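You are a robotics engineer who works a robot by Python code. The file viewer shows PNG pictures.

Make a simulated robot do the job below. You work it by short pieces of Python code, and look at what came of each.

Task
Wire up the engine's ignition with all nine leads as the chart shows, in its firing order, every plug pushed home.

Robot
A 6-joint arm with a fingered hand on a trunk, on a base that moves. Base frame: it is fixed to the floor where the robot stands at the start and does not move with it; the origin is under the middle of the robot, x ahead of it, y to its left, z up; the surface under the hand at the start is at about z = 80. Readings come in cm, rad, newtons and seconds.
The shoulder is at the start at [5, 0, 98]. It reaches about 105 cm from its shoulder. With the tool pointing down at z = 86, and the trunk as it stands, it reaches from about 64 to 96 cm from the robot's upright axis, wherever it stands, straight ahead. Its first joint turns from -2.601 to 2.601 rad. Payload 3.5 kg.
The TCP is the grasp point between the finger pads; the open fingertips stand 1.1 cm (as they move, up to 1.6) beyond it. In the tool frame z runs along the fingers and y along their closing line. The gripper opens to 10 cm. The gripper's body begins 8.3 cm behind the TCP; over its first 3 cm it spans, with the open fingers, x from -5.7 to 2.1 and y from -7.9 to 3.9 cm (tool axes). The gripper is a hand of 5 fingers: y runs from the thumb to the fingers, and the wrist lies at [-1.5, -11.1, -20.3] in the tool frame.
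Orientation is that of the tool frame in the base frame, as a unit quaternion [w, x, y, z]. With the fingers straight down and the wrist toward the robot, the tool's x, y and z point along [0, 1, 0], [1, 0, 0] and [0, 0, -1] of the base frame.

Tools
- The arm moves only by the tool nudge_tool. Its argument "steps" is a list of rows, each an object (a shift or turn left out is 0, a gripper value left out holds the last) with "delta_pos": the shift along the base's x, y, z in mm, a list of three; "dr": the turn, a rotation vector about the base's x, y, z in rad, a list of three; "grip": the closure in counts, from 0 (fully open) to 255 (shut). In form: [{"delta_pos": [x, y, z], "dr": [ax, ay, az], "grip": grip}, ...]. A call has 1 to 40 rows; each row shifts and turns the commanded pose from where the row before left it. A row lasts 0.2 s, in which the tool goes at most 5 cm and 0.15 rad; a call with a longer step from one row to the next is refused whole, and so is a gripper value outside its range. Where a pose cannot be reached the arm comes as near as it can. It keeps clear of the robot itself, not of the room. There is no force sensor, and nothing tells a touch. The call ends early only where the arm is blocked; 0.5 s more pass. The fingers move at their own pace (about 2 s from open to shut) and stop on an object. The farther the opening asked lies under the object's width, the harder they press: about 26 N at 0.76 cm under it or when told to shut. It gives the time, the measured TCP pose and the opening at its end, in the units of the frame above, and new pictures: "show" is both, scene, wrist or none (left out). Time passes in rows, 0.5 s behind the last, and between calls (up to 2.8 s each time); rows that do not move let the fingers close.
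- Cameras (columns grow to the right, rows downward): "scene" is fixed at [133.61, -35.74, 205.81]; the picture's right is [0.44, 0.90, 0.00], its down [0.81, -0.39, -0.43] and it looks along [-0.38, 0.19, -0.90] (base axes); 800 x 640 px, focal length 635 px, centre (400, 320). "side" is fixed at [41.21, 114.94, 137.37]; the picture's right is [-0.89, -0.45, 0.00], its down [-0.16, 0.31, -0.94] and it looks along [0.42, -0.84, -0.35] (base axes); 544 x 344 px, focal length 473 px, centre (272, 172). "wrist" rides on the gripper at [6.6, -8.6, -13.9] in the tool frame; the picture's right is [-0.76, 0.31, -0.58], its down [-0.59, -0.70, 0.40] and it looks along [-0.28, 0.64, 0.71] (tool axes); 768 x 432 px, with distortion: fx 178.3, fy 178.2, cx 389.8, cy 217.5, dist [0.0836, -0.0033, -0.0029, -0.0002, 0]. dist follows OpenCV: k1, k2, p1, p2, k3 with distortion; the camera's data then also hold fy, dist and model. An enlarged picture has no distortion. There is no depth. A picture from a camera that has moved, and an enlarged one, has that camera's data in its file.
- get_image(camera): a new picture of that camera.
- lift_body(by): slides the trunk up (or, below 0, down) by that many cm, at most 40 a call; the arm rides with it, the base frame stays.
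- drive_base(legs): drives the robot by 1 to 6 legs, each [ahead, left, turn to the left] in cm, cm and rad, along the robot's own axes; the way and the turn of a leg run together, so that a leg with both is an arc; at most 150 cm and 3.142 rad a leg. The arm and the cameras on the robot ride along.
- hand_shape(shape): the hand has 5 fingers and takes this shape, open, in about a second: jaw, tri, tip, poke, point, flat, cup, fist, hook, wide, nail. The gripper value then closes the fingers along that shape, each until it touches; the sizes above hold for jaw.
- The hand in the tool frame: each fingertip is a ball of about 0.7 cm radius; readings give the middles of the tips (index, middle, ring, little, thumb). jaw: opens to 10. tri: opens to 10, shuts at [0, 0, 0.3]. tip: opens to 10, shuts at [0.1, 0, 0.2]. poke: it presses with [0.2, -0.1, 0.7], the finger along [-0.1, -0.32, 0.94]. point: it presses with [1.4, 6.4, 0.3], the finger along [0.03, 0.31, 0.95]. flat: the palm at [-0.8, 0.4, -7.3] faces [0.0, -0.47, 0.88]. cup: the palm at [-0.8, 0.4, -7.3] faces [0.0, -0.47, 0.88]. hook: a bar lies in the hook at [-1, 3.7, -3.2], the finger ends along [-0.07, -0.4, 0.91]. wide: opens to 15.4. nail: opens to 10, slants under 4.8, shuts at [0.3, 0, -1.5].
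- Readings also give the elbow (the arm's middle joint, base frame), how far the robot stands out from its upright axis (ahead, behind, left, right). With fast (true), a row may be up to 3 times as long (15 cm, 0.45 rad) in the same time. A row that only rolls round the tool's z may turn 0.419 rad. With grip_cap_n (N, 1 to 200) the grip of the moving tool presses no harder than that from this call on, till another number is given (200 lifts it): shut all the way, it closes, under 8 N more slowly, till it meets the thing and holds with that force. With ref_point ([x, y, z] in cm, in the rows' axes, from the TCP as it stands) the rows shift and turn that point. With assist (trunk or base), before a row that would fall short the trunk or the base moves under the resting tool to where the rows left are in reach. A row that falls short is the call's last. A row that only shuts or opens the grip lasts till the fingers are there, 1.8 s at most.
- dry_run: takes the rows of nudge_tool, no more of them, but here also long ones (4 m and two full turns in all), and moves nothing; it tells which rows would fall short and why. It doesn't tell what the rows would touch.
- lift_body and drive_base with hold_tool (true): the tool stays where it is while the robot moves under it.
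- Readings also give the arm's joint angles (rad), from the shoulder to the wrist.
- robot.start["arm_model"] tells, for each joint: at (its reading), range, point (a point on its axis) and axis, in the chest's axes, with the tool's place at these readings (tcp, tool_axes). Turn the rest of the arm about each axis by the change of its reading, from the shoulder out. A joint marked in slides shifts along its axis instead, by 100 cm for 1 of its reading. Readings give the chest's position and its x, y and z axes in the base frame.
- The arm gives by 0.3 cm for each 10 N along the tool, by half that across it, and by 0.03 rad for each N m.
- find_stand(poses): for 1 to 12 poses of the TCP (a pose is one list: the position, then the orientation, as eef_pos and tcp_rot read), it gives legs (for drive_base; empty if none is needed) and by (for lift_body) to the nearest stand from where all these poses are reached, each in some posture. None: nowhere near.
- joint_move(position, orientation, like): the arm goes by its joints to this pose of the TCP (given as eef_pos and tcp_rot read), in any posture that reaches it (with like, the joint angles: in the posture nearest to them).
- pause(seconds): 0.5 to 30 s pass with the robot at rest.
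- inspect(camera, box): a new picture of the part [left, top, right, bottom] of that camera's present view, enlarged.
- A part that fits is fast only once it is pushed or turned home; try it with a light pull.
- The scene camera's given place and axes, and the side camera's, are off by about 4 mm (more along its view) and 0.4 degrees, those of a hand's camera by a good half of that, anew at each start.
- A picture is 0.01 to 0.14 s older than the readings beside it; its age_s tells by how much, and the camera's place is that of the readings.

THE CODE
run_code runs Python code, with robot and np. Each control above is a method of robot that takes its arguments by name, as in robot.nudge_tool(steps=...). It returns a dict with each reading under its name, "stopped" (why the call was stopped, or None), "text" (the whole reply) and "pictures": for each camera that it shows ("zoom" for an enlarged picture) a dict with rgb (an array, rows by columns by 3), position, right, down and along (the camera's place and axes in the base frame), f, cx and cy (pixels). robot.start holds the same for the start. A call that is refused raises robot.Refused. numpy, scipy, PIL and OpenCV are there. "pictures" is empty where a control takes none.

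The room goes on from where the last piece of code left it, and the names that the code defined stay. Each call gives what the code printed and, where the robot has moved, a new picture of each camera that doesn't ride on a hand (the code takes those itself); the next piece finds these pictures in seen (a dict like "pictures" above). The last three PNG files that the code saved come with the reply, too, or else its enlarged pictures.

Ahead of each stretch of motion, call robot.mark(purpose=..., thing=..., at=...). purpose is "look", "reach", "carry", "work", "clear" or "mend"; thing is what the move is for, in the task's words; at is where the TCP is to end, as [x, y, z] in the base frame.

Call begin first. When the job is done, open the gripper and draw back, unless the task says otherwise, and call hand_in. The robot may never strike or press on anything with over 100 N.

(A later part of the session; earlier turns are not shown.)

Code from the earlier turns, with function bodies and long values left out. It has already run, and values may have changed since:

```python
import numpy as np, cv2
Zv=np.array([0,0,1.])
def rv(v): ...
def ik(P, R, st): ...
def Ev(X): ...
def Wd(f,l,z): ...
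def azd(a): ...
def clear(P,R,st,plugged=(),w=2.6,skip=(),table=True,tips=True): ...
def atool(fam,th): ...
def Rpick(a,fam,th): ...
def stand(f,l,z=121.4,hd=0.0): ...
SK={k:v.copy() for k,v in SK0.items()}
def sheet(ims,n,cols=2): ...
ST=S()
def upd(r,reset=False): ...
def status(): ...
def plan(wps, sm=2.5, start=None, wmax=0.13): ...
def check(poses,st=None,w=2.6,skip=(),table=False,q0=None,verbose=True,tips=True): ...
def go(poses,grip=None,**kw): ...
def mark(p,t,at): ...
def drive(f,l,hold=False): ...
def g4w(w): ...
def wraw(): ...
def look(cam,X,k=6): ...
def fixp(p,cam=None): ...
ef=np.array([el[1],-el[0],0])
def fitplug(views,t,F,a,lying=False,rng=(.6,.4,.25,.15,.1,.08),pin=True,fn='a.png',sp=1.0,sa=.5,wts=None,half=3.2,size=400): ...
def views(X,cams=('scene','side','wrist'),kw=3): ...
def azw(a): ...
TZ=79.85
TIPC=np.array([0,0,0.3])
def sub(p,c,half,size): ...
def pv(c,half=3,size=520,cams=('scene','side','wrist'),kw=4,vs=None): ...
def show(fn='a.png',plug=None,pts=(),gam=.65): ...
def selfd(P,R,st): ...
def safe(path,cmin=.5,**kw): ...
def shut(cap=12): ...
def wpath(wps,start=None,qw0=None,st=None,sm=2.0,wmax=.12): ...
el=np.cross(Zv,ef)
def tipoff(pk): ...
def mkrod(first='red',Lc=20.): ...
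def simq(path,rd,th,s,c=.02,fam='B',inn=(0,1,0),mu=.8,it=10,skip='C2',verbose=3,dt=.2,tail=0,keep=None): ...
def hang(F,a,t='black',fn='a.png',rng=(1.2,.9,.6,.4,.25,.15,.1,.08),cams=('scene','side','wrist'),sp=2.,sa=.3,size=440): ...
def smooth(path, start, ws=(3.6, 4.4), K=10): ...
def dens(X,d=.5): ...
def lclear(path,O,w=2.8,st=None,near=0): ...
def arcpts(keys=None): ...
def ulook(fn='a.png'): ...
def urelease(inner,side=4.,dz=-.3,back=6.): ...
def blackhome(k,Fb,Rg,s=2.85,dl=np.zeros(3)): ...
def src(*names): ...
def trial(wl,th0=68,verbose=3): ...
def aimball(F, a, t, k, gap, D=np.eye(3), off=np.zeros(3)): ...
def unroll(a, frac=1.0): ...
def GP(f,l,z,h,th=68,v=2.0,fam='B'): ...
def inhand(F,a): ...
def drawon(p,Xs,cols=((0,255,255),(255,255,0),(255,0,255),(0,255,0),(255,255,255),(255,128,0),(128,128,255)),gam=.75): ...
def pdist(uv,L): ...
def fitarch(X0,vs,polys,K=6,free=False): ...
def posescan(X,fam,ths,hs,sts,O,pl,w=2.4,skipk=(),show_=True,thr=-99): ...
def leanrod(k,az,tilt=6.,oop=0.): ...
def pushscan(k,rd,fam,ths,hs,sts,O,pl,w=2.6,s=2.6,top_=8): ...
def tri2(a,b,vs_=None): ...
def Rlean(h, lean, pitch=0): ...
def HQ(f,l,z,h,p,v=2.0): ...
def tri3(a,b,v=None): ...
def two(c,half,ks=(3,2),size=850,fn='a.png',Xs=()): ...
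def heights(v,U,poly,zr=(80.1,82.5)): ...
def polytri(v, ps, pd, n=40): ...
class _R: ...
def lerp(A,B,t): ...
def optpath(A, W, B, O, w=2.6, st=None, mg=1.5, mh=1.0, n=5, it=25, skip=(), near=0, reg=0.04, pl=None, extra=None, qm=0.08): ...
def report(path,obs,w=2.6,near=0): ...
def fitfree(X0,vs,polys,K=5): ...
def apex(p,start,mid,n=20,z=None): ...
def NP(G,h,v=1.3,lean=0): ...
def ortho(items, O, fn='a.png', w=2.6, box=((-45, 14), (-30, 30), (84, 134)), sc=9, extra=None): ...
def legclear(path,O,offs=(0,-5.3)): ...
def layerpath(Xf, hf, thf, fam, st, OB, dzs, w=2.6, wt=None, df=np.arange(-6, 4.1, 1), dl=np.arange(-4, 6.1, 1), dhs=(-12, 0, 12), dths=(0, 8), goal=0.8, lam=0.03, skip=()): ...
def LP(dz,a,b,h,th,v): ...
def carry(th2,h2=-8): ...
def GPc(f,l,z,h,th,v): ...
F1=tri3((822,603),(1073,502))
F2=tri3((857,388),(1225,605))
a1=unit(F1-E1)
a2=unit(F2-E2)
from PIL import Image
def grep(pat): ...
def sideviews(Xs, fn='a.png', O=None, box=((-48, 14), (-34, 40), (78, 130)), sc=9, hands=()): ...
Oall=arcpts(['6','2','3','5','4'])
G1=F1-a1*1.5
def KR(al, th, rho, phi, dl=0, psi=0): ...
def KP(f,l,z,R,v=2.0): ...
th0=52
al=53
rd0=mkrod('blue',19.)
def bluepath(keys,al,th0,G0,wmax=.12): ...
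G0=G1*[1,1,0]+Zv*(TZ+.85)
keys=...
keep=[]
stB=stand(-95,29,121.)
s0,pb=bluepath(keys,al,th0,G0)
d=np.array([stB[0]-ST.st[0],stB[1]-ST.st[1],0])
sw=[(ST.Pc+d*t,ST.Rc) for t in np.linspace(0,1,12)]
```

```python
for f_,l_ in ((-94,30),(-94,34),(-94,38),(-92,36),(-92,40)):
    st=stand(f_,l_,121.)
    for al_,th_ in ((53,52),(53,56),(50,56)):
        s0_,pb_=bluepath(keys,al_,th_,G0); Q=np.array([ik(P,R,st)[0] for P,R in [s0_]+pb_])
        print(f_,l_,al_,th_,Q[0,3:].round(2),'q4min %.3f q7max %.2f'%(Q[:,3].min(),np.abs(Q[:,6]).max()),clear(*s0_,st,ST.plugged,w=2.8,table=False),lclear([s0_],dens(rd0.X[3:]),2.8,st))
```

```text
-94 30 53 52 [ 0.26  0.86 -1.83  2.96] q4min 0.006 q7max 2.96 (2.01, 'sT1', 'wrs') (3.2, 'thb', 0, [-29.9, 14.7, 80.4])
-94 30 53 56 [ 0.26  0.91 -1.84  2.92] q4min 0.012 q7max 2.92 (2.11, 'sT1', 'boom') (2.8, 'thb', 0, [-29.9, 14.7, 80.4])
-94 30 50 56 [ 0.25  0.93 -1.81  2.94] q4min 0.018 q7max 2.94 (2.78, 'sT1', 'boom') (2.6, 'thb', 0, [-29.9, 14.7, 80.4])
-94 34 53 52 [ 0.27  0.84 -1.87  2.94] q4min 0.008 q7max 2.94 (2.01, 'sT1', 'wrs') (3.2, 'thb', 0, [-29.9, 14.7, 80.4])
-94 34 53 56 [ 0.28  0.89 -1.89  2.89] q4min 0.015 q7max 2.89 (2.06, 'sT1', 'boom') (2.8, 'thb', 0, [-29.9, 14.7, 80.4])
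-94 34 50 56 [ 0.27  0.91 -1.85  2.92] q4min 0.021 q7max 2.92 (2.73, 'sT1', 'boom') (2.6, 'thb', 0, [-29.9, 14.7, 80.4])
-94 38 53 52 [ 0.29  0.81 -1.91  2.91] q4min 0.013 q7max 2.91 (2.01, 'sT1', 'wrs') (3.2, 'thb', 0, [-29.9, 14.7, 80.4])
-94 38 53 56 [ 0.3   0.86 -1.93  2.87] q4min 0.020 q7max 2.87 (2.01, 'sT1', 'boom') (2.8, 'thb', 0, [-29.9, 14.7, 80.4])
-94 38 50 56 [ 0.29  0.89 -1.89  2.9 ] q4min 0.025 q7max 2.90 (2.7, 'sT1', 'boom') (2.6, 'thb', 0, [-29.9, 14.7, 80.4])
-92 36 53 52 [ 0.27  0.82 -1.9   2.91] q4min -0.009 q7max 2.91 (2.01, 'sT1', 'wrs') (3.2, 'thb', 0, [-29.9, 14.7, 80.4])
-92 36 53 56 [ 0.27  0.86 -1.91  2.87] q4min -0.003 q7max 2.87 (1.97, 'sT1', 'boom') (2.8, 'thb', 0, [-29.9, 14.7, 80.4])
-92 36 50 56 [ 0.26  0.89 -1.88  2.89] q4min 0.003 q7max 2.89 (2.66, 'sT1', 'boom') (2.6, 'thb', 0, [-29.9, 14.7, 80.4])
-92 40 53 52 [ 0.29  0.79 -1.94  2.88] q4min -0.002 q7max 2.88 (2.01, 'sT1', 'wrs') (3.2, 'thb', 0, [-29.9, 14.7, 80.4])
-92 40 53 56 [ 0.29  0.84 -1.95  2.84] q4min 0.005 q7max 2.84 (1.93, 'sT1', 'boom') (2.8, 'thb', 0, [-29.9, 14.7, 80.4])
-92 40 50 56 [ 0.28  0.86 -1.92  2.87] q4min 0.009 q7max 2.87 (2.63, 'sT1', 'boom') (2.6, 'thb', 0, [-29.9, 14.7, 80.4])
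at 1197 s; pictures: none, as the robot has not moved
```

```python
al=53; th0=56
Rg=KR(al,th0,0,0); Pg=G0-Rg@TIPC
mark('reach','blue lead, first plug',Pg)
drive(-94.5,35)
Ph=Pg+Zv*2.6-azd(al)*.3
qh=ik(Ph,Rg,ST.st)[0]; print(qh.round(2),ik(Pg,Rg,ST.st)[0].round(2))
pa=wpath([(Ph+Zv*5+azd(120)*3,qh[4:]+[-.12,.08,-.04],2.5),(Ph,qh[4:],1.4)])
print(safe(pa,.5,w=2.8,table=True),lclear(pa,arcpts(),2.8))
```

```text
t 1199.3 P [79.87 18.2  98.79] E [-28.665  37.988  98.79 ] err [0. 0. 0.] rerr [0. 0. 0.] w 2.48 stopped None
   q [-0.066  1.443  0.     0.033 -0.841 -1.278  2.454] stand [-94.551  35.581 121.06 ] -0.032 idx [-0.02  1.9   0.4 ] thb [ 0.03 -2.    0.31]
[ 0.74  1.23  0.    0.28  0.89 -1.92  2.91] [ 0.73  1.2   0.    0.29  0.88 -1.9   2.89]
rows 25 clear (2.65, 'table', 'idx', 24) qmargin (np.float64(0.083), 24, array([ 0.74,  1.23,  0.  ,  0.28,  0.89, -1.92,  2.91])) jump 0.09 qend [ 0.74  1.23  0.    0.28  0.89 -1.92  2.91]
   self 5.17
True (7.5, 'boom', 24, [-14.9, 3.4, 96.3])
at 1199 s; pictures: scene, side
```

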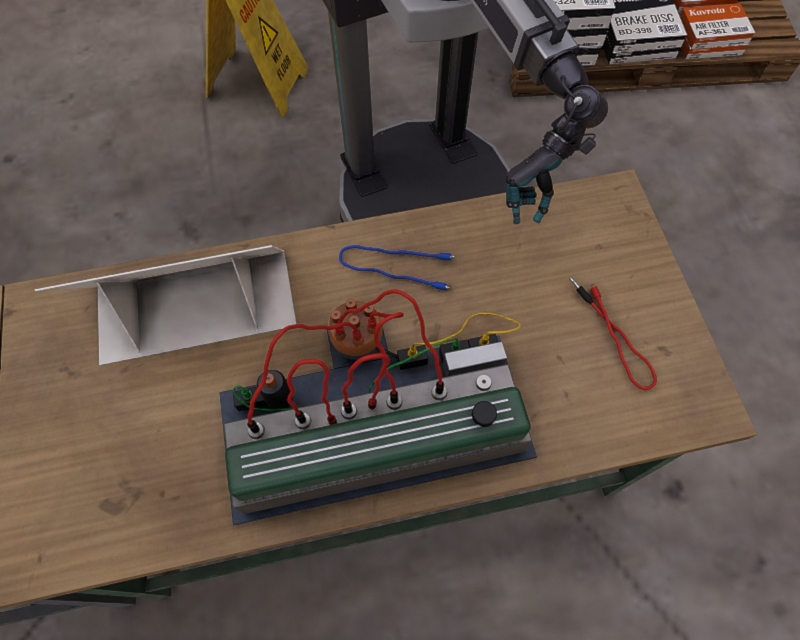

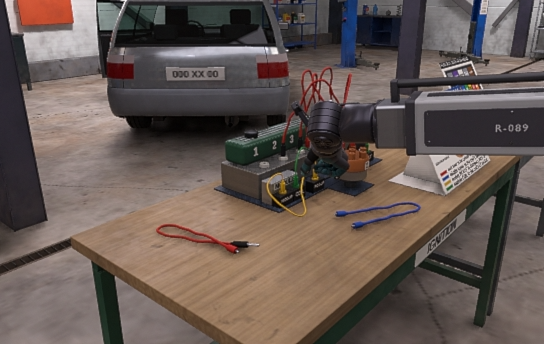

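```python
vs=views(F1,('scene','side')); Fb,ab,info,ims=fitplug(vs,'blue',F1,a1,lying=True,fn='a.png'); print(Ev(Fb)[0].round(2),round(azw(ab)+13.7,1),ab[2].round(3),info)
F1,a1=Fb,ab; G0=(F1-a1*1.5)*[1,1,0]+Zv*(TZ+.8); Pg=G0-Rg@TIPC; Ph=Pg+Zv*2.4
qh=ik(Ph,Rg,ST.st)[0]
pa=wpath([(Ph+Zv*5+azd(120)*3,qh[4:]+[-.12,.08,-.04],2.5),(Ph,qh[4:],1.4)])
if safe(pa,.5,w=2.8,table=True): go(pa,grip=g4w(2.8))
pv(G0+Zv*1.,3.4,size=620,kw=4); show('b.png',(F1,a1,'blue'),pts=[ST.P+ST.R@ST.tips[0],ST.P+ST.R@ST.tips[4]])
```

```text
[-26.01  21.47  80.81] 60.8 0.058 [('scene', 42, 0.017), ('side', 30, 0.023)]
rows 25 clear (2.4, 'table', 'idx', 24) qmargin (np.float64(0.088), 24, array([ 0.73,  1.23,  0.  ,  0.28,  0.89, -1.92,  2.91])) jump 0.09 qend [ 0.73  1.23  0.    0.28  0.89 -1.92  2.91]
   self 5.18
t 1205.1 P [77.44  0.36 83.4 ] E [-26.852  20.075  83.4  ] err [0.065 0.094 0.182] rerr [ 0.001 -0.005 -0.001] w 2.64 stopped None
   q [ 0.73   1.232  0.     0.278  0.89  -1.916  2.913] stand [-94.441  35.463 121.09 ] -0.032 idx [0.01 2.08 0.44] thb [ 0.04 -2.22  0.31]
at 1205 s; pictures: scene, side, a.png, b.png
```

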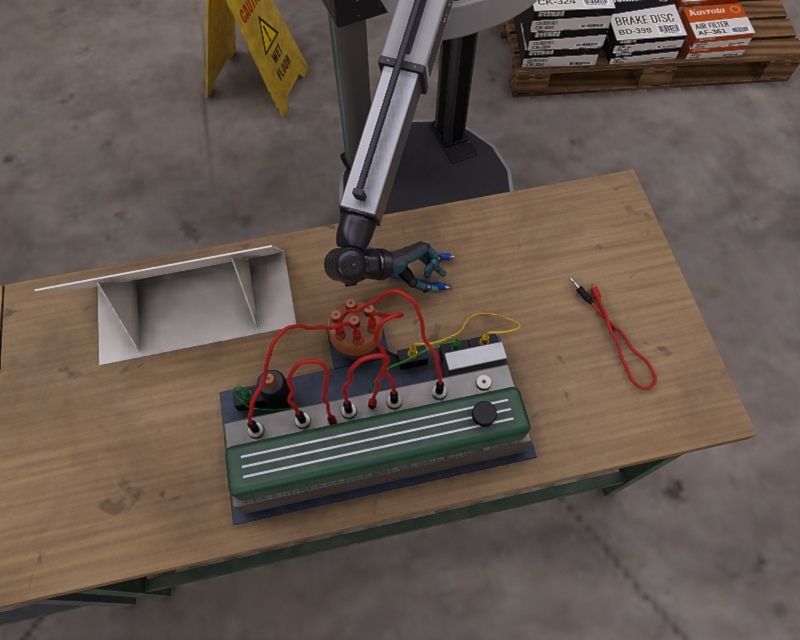

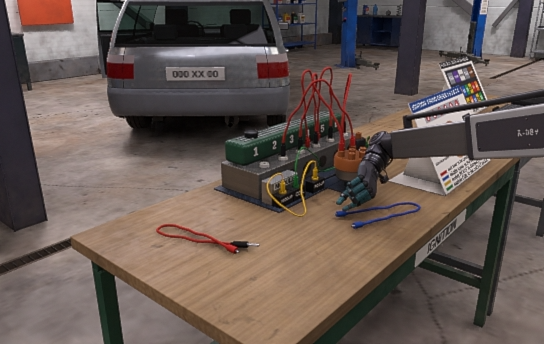

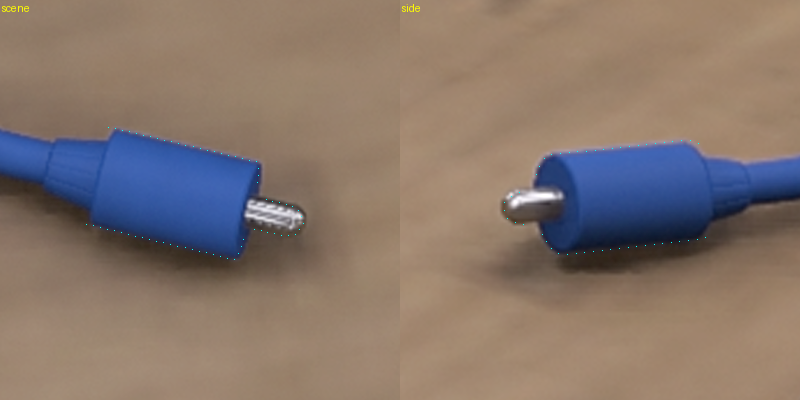

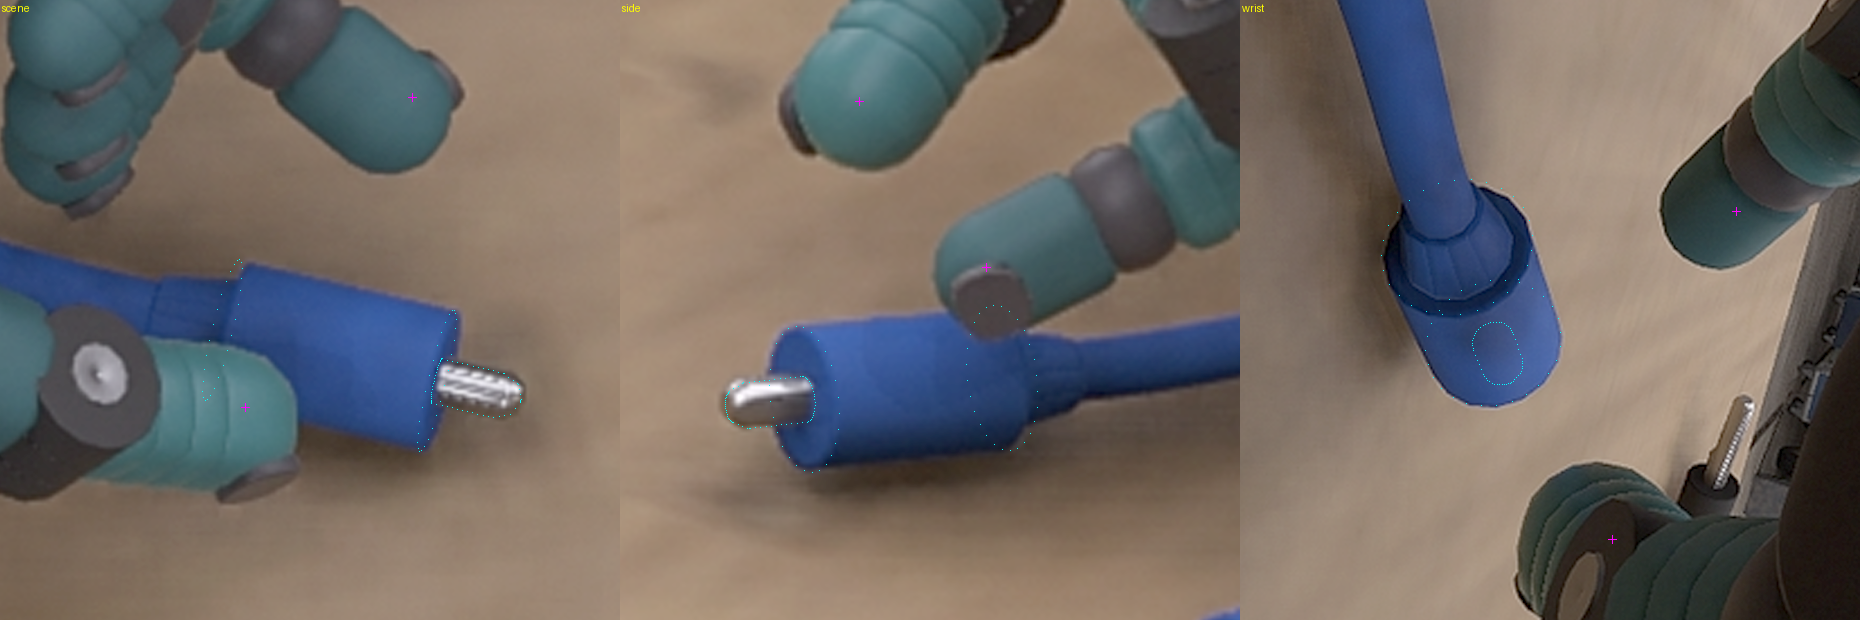

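```python
G0=F1-a1*1.5; Pg=G0-Rg@np.array([0.03,-.06,.33])
go(plan([(Pg,Rg,.9)],sm=1.5))
def tipsW(): return [ST.Pc+ST.Rc@ST.tips[0],ST.Pc+ST.Rc@ST.tips[4]]
pv(G0,3.0,size=620,kw=4); show('b.png',(F1,a1,'blue'),pts=tipsW()+[G0]); print(Ev(np.array(tipsW())).round(2),Ev(G0).round(2))
```

```text
t 1206.4 P [77.2   0.37 80.91] E [-27.088  20.029  80.91 ] err [-0.131  0.063 -0.027] rerr [ 0.001 -0.005 -0.001] w 2.64 stopped None
   q [ 0.731  1.203  0.     0.284  0.881 -1.897  2.887] stand [-94.431  35.466 121.09 ] -0.032 idx [0.01 2.08 0.44] thb [ 0.04 -2.22  0.31]
[[-28.39  21.54  80.68]
 [-25.03  18.85  80.73]] [[-26.74  20.17  80.73]]
at 1206 s; pictures: scene, side, b.png
```

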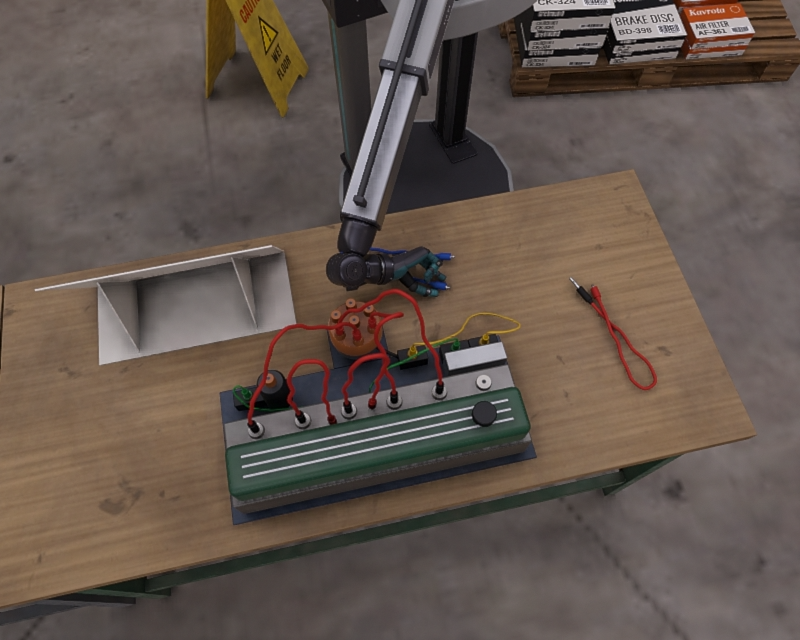

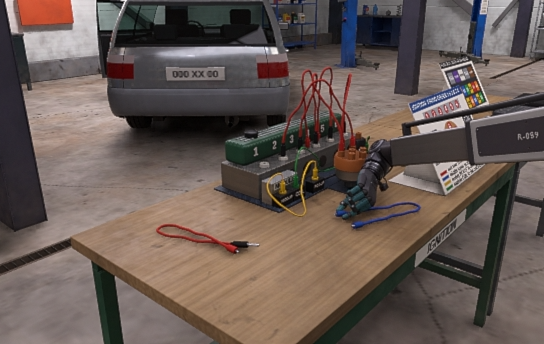

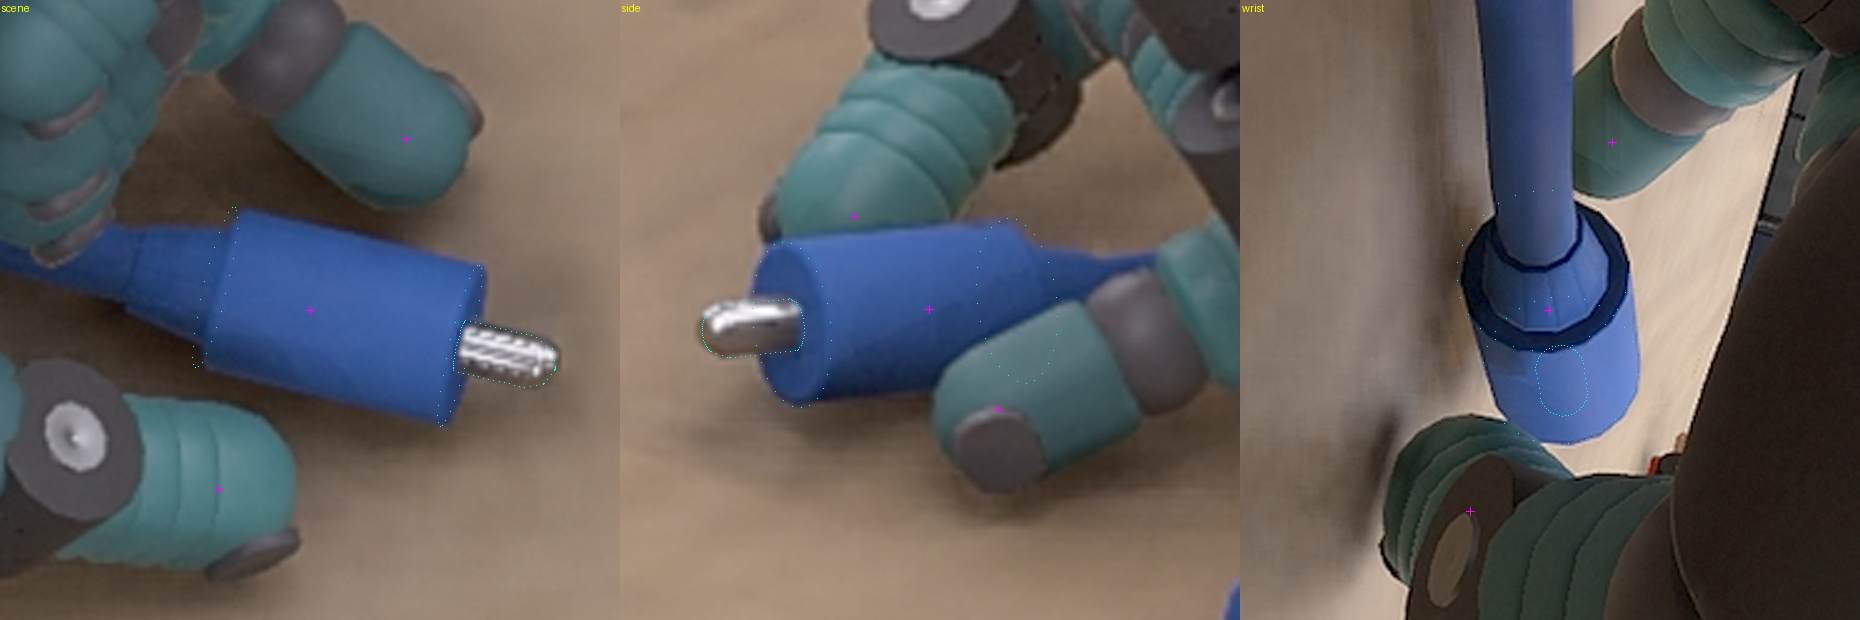

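```python
shut(9)
pv(G0,3.0,size=620,kw=4); show('b.png',(F1,a1,'blue'),pts=tipsW()+[G0])
```

```text
t 1208.3 P [77.19  0.37 80.91] E [-27.097  20.026  80.91 ] err [-0.141  0.063 -0.027] rerr [ 0.001 -0.005 -0.001] w 1.74 stopped None
   q [ 0.731  1.203  0.     0.284  0.881 -1.897  2.887] stand [-94.441  35.463 121.09 ] -0.032 idx [0.09 1.63 0.32] thb [-0.02 -0.98  0.21]
at 1208 s; pictures: scene, side, b.png
```

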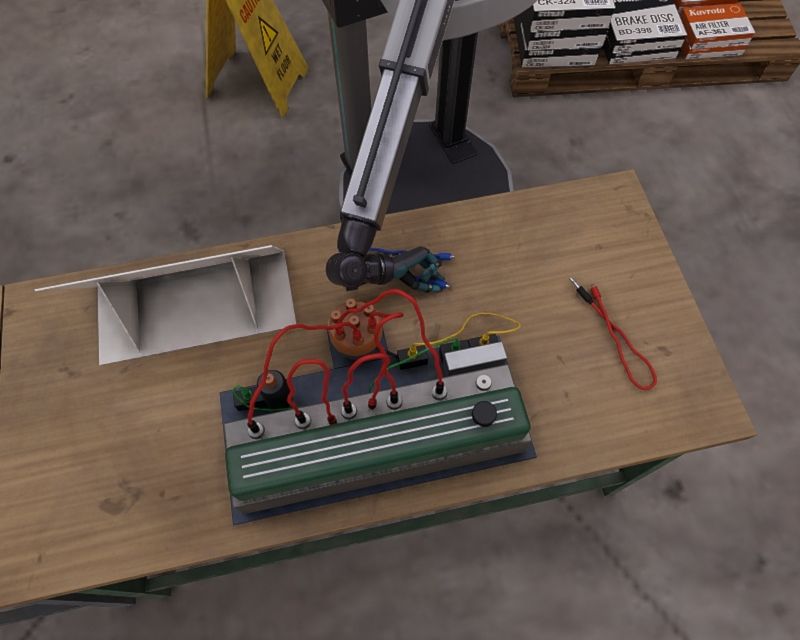

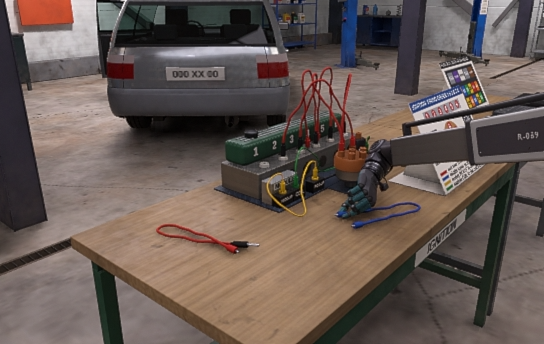

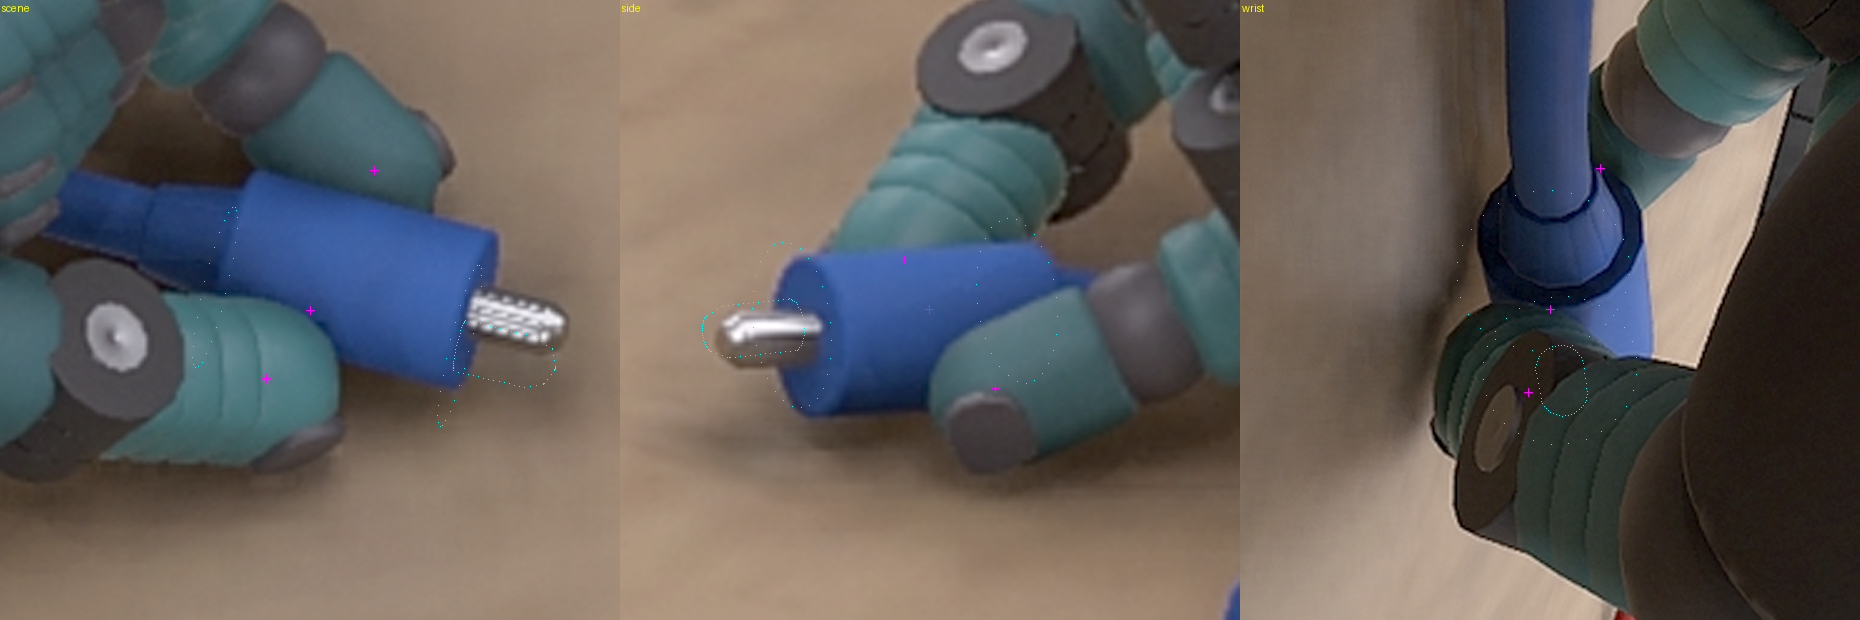

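```python
Fh,ah=hang(F1+Rg[:,1]*.38,a1,'blue',rng=(.3,.25,.15,.1,.08),sp=.5,sa=.2); inhand(Fh,ah)
keys=[((-26.6,21,83),(8,0,0,0),1.0),((-26,22.5,86),(45,5,0,0),2),((-25,24,90),(90,25,0,0),2),((-25,23,94),(100,58,4,8),2),((-25.5,19,99.5),(100,90,9,22),2),((-24.5,10,102),(100,90,9,27),1.8)]
wps=[KP(f,l,z,KR(al,th0,*k),v) for (f,l,z),k,v in keys]
pb=smooth(plan(wps,sm=0,wmax=.12),(ST.Pc,ST.Rc),(3.,))
print(safe(pb,.5,w=1.6,table=True,tips=False),lclear(pb,Oall,1.6))
keep=[]; th,lo,rd=simq(pb,rd0,th0,1.5,c=.007,it=14,skip='TC',verbose=4,tail=12,keep=keep)
```

```text
blue F [-26.33  21.67  80.87] tip [-25.82  22.47  80.95] tilt [32.1 57.5] [('scene', 35, 0.017), ('side', 24, 0.018), ('wrist', 33, 0.031)]
in hand [-0.9   0.51  1.45] [-0.624  0.083  0.777] th 51.2 [(1.4, [0.12, 1.24, -0.04]), (1.64, [-0.14, -1.35, 0.03])]
rows 34 clear (1.03, 'table', 'thb', 0) qmargin (np.float64(0.113), 0, array([ 0.73,  1.21,  0.  ,  0.28,  0.88, -1.89,  2.88])) jump 0.12 qend [ 0.5   1.47  0.    0.04 -0.68 -0.72  1.88]
   self 5.27
True (7.5, 'boom', 0, [-14.9, 3.4, 96.3])
 0 [-26.9  20.1  81.1] h   53 zel  34 My   -74 th  55.9 el  -0 tilt   90 U [-41.   1.  80.] foot [-33.  26.  81.]
 4 [-26.7  21.1  83.7] h   43 zel  34 My  -188 th  55.1 el  -0 tilt   90 U [-40.   2.  81.] foot [-32.  27.  81.]
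 8 [-26.3  22.2  85.9] h   28 zel  29 My  -221 th  53.9 el  -4 tilt   86 U [-40.   3.  81.] foot [-32.  28.  81.]
12 [-25.8  23.1  88.1] h   21 zel  25 My  -248 th  52.5 el -14 tilt   73 U [-36.   3.  82.] foot [-32.  29.  81.]
16 [-25.3  23.8  90.4] h   17 zel  23 My   -35 th  51.9 el -27 tilt   55 U [-37.   4.  88.] foot [-28.  27.  80.]
20 [-25.2  23.1  93.4] h   13 zel  35 My    62 th  52.1 el -51 tilt   28 U [-35.   3.  99.] foot [-27.  20.  80.]
24 [-25.5  20.7  97.4] h    3 zel  44 My   147 th  52.8 el -75 tilt   10 U [-33.   5. 112.] foot [-27.  16.  89.]
28 [-25.3  15.8 100.6] h   -3 zel  47 My   183 th  53.7 el -84 tilt    6 U [-32.   6. 120.] foot [-27.  13.  95.]
32 [-24.7  10.3 102.1] h    0 zel  47 My   211 th  54.8 el -82 tilt    8 U [-32.   0. 121.] foot [-27.   7.  96.]
36 [-24.7  10.  102.2] h    0 zel  47 My   241 th  56.1 el -81 tilt    9 U [-33.   0. 121.] foot [-27.   7.  96.]
40 [-24.7  10.  102.2] h    0 zel  47 My   273 th  57.6 el -80 tilt   10 U [-34.   0. 120.] foot [-27.   7.  96.]
44 [-24.7  10.  102.2] h    0 zel  47 My   306 th  59.2 el -78 tilt   12 U [-35.   1. 120.] foot [-28.   7.  96.]
45 [-24.7  10.  102.2] h    0 zel  47 My   315 th  59.7 el -78 tilt   12 U [-36.   1. 120.] foot [-28.   7.  96.]
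at 1208 s; pictures: scene, side, a.png
```

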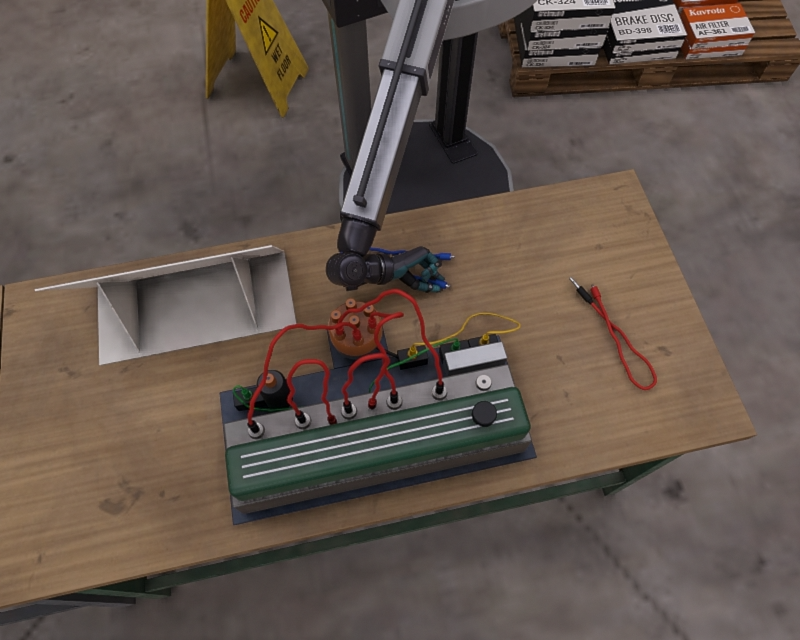

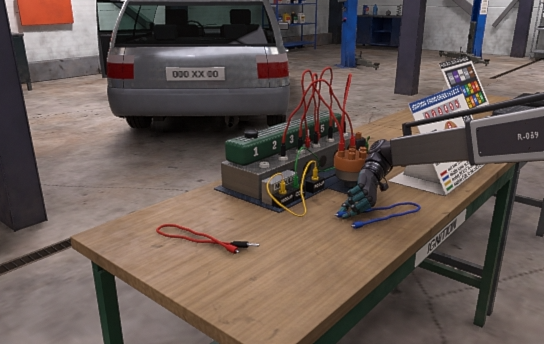

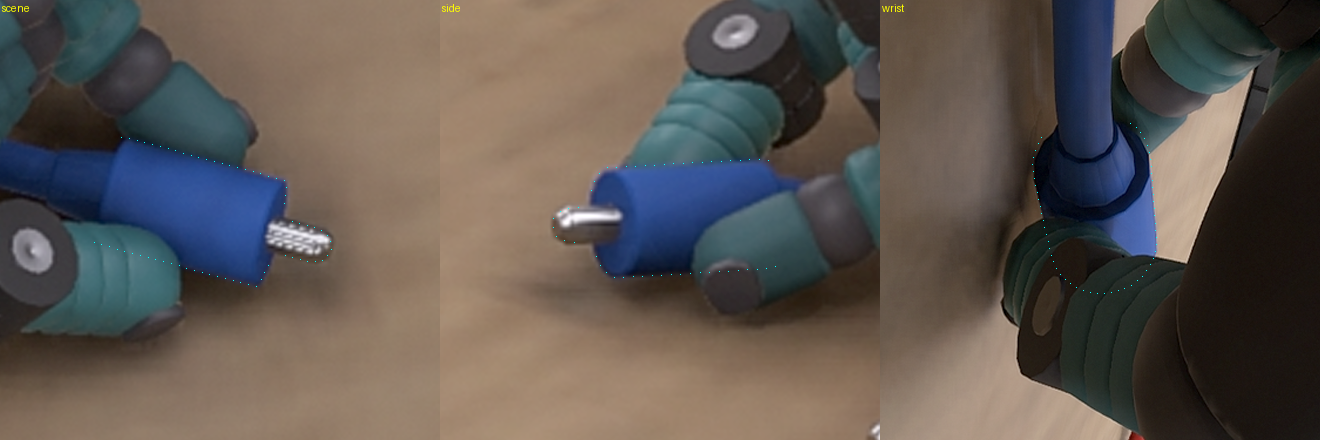

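```python
keys=[((-26.6,21,83),(8,0,0,0),1.0),((-25.7,22.5,86),(45,5,0,0),2),((-24.3,24,90),(90,25,3,0),2),((-23.8,23,94),(100,58,9,8),2),((-24,18,100),(100,90,14,24),2)]
wps=[KP(f,l,z,KR(al,th0,*k),v) for (f,l,z),k,v in keys]
pb=smooth(plan(wps,sm=0,wmax=.115),(ST.Pc,ST.Rc),(3.6,))
if safe(pb,.5,w=1.6,table=True,tips=False):
    mark('carry','blue lead, first plug to the middle tower',SK['TC']+Zv*1.5); go(pb)
    vs=two(ST.P+Zv*5,22,ks=(2,2),size=850,fn='b.png')
```

```text
rows 31 clear (1.0, 'table', 'thb', 0) qmargin (np.float64(0.112), 0, array([ 0.73,  1.2 ,  0.  ,  0.28,  0.88, -1.9 ,  2.88])) jump 0.13 qend [ 0.34  1.4   0.    0.03 -0.92 -0.77  2.27]
   self 5.27
t 1215.0 P [ 79.35  -2.17 100.36] E [-24.403  18.062 100.36 ] err [-0.163  0.091  0.159] rerr [-0.003 -0.005 -0.002] w 1.14 stopped None
   q [ 0.332  1.403  0.     0.028 -0.93  -0.77   2.278] stand [-94.472  35.466 121.08 ] -0.032 idx [0.12 1.53 0.29] thb [ 0.01 -0.92  0.18]
at 1216 s; pictures: scene, side, b.png
```

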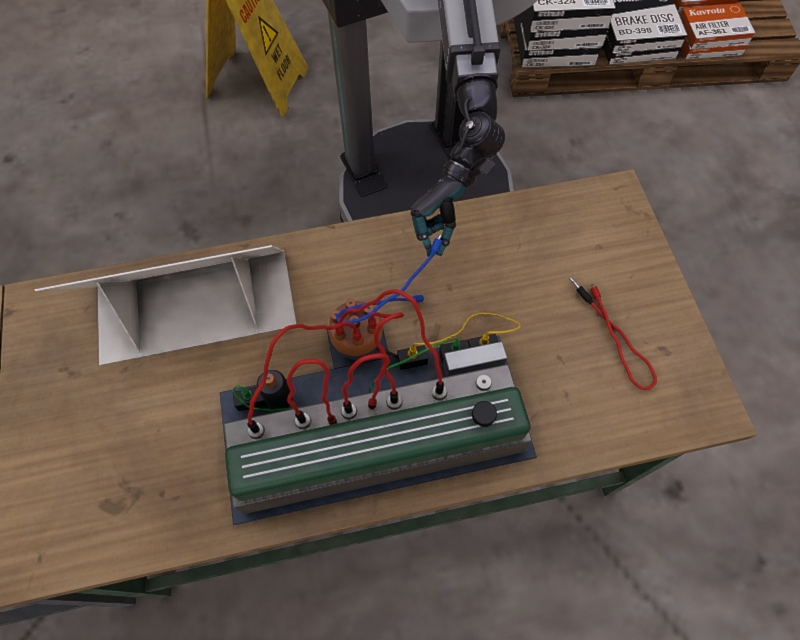

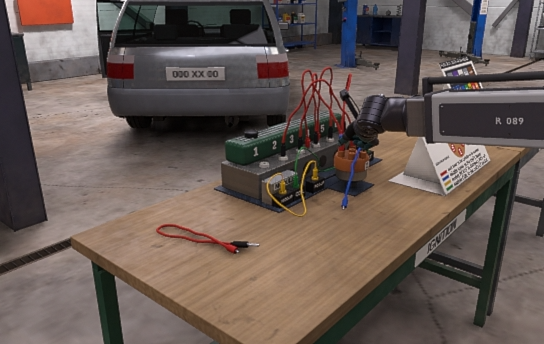

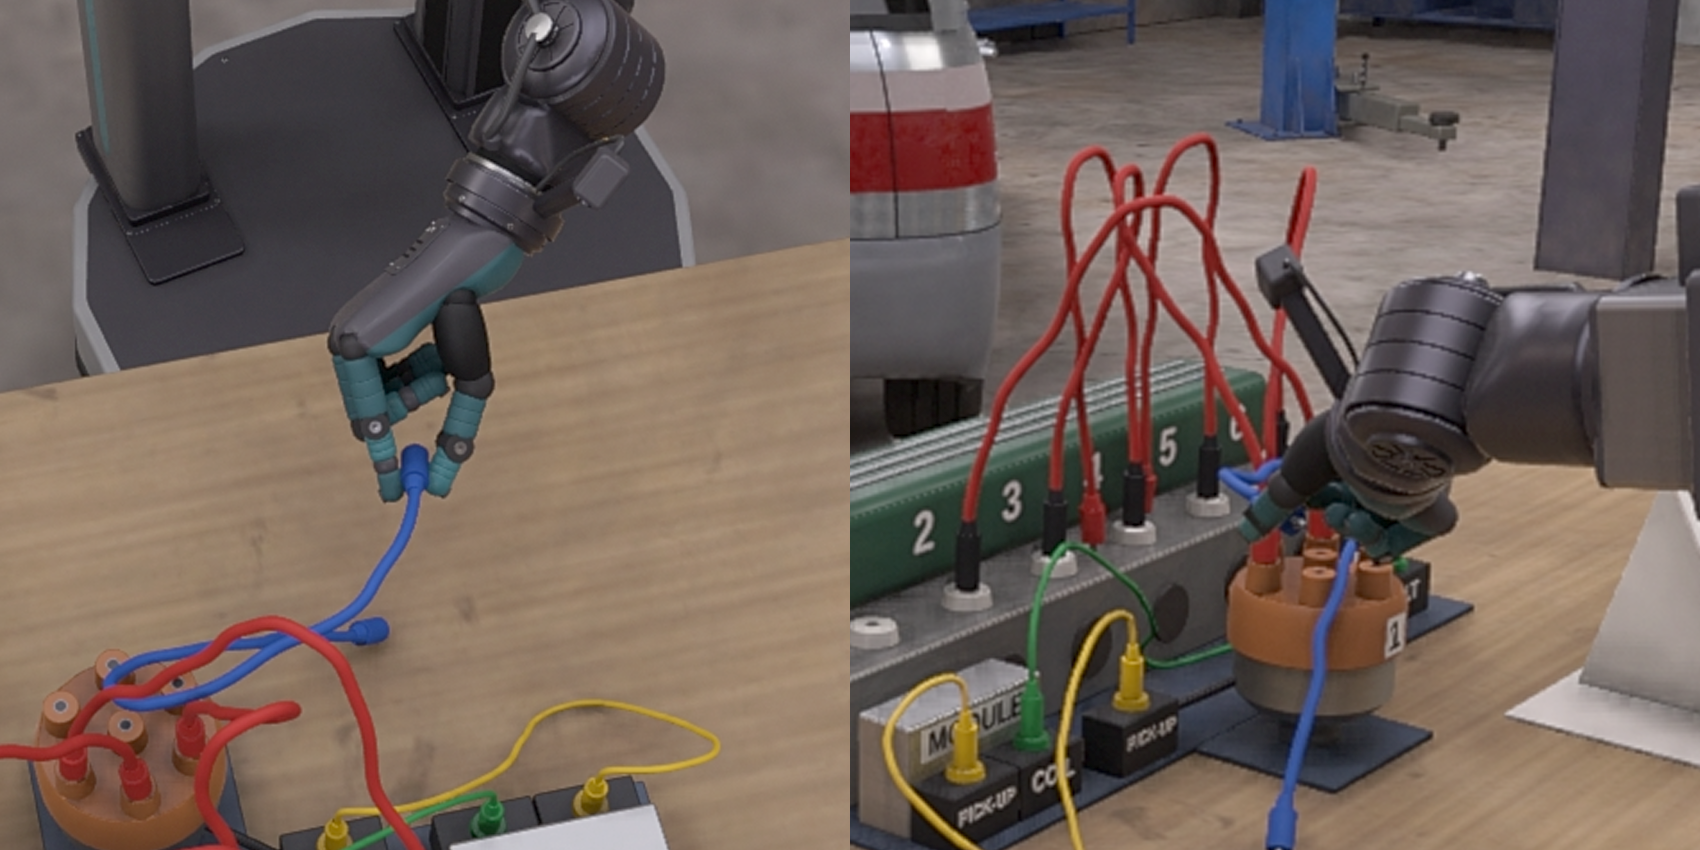

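```python
vs=two(Wd(-22,9,93),15,ks=(3,3),size=900,fn='a.png')
pv(ST.P,4,size=600,kw=3); show('b.png')
r=robot.get_image(camera='wrist'); Image.fromarray(r['pictures']['wrist']['rgb']).resize((1536,864)).save('c.png'); upd(r) if 'eef_pos' in r else None; status()
```

```text
t 1215.0 P [ 79.35  -2.17 100.36] E [-24.403  18.062 100.36 ] err [-0.163  0.091  0.159] rerr [-0.003 -0.005 -0.002] w 1.14 stopped None
   q [ 0.332  1.403  0.     0.028 -0.93  -0.77   2.278] stand [-94.472  35.466 121.08 ] -0.032 idx [0.12 1.53 0.29] thb [ 0.01 -0.92  0.18]
at 1216 s; pictures: a.png, b.png, c.png
```

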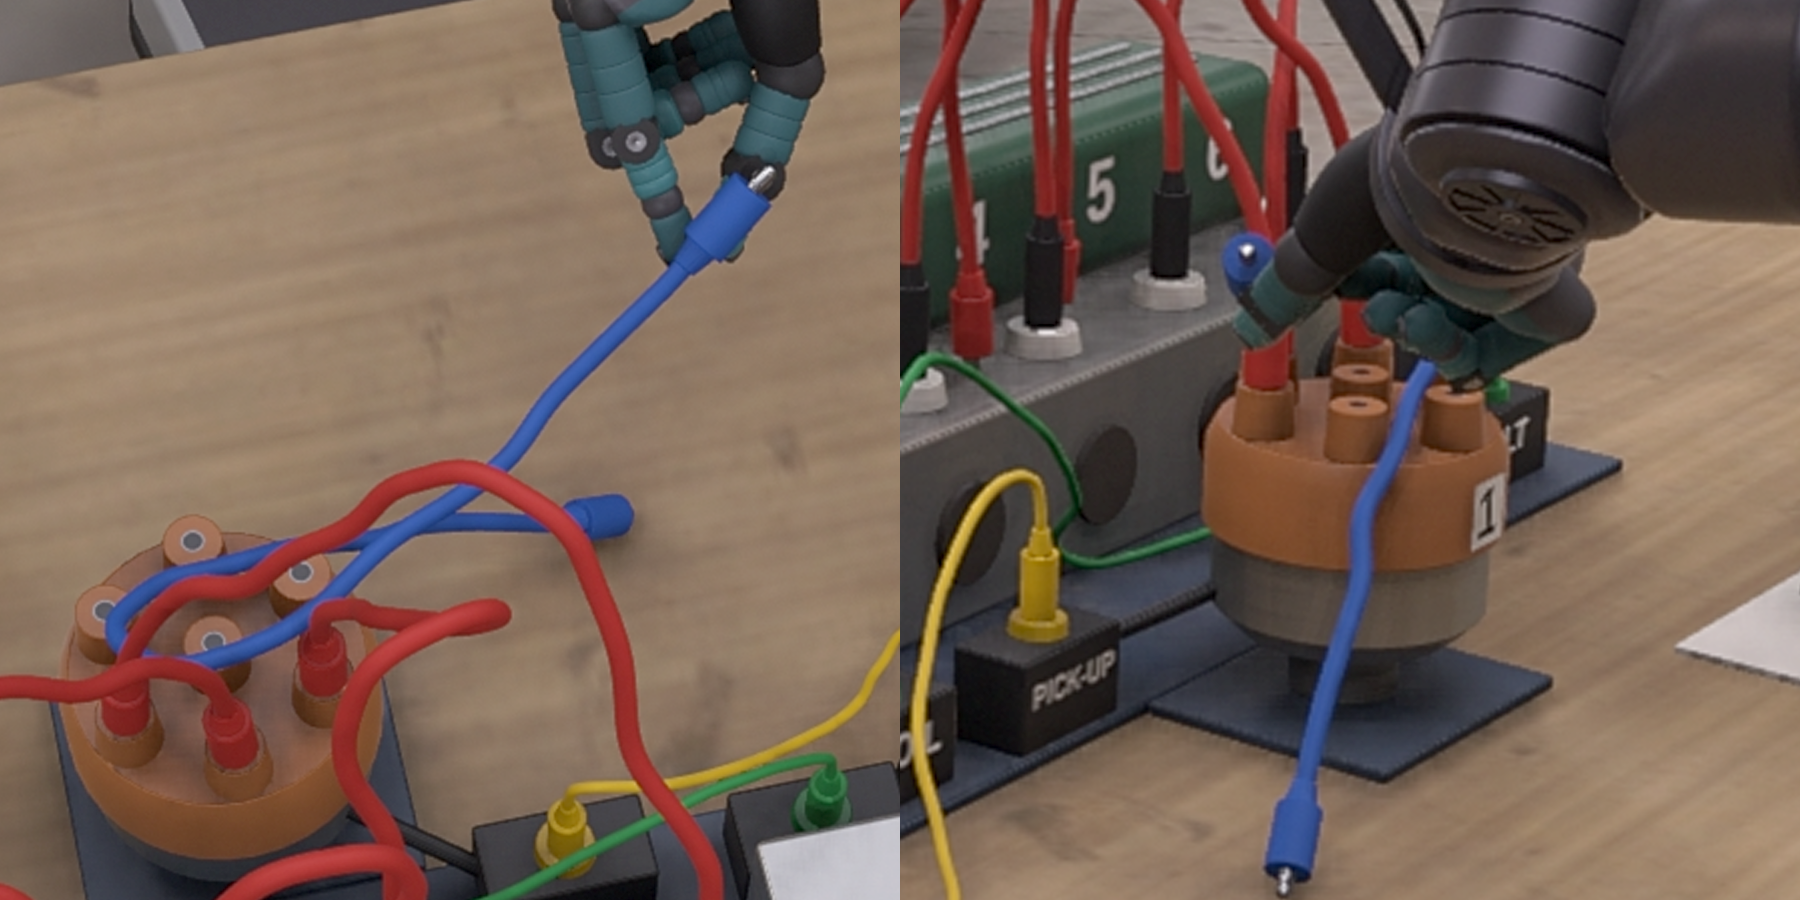

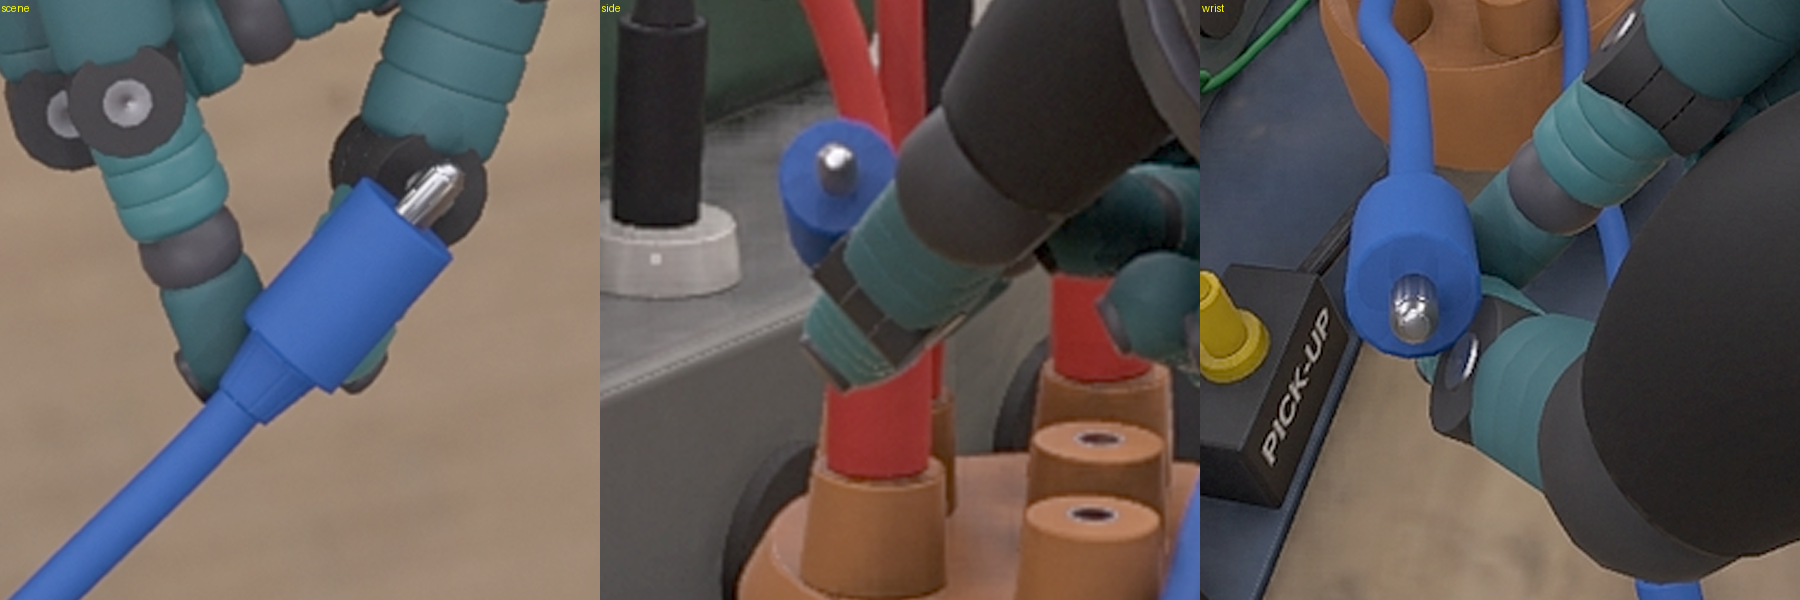

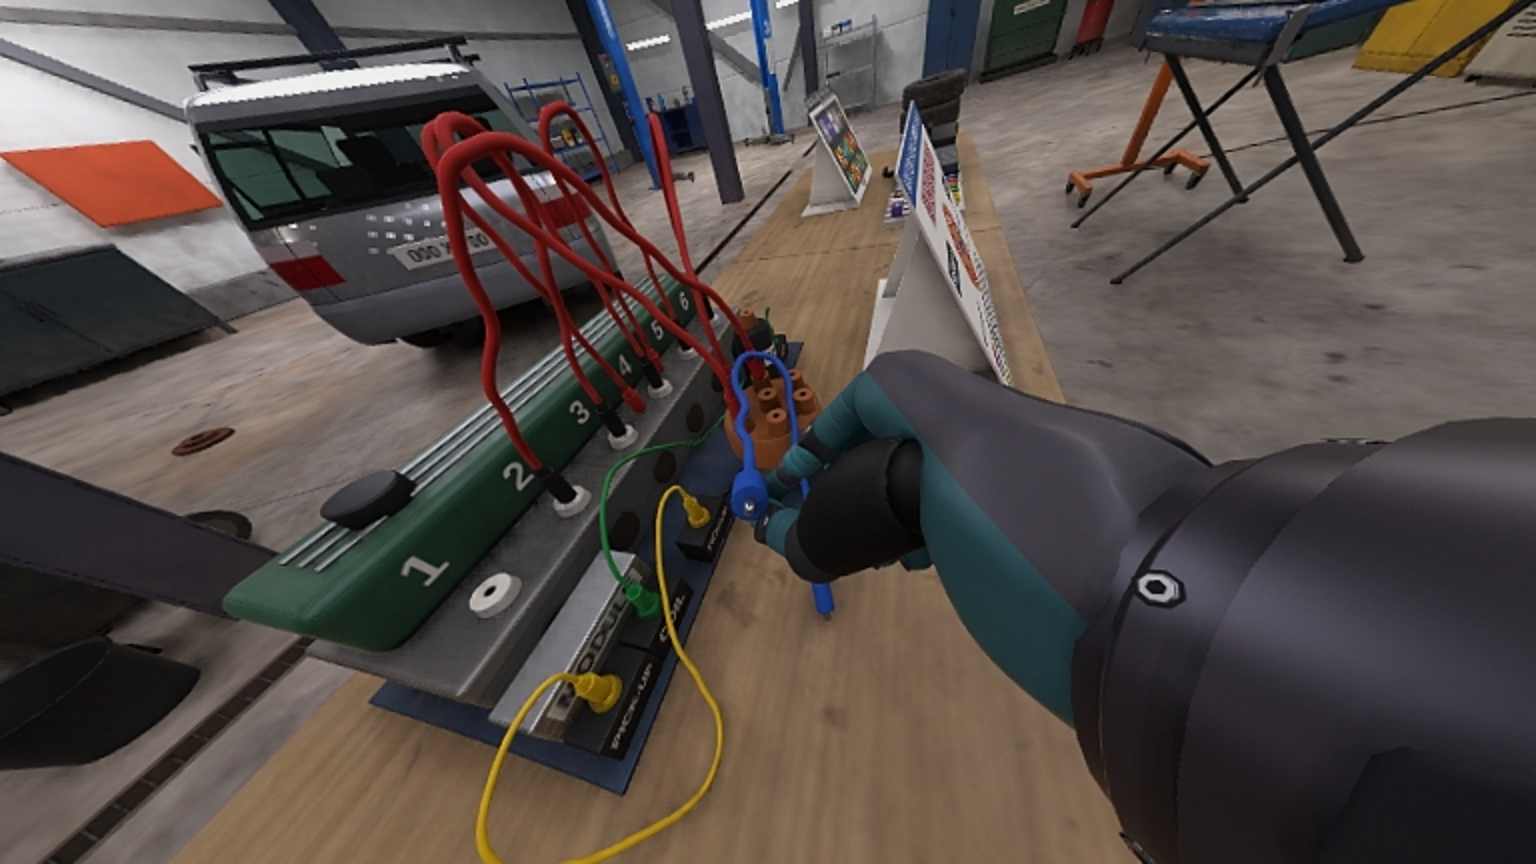

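```python
wraw(); pw=fixp(look('wrist',Wd(-21,4,95),4))
v3=[sub(fixp(look('scene',Wd(-20,4,95),5)),Wd(-20,4,95),9,900),sub(pw,Wd(-21,4,95),9,900)]
sheet([drawon(p,[arcpts(['2'])[::3],arcpts(['6'])[::3],arcpts(['3'])[::3]]) for p in v3],'a.png',2)
print(ST.r['time_s'])
```

```text
1215.0
at 1216 s; pictures: a.png
```

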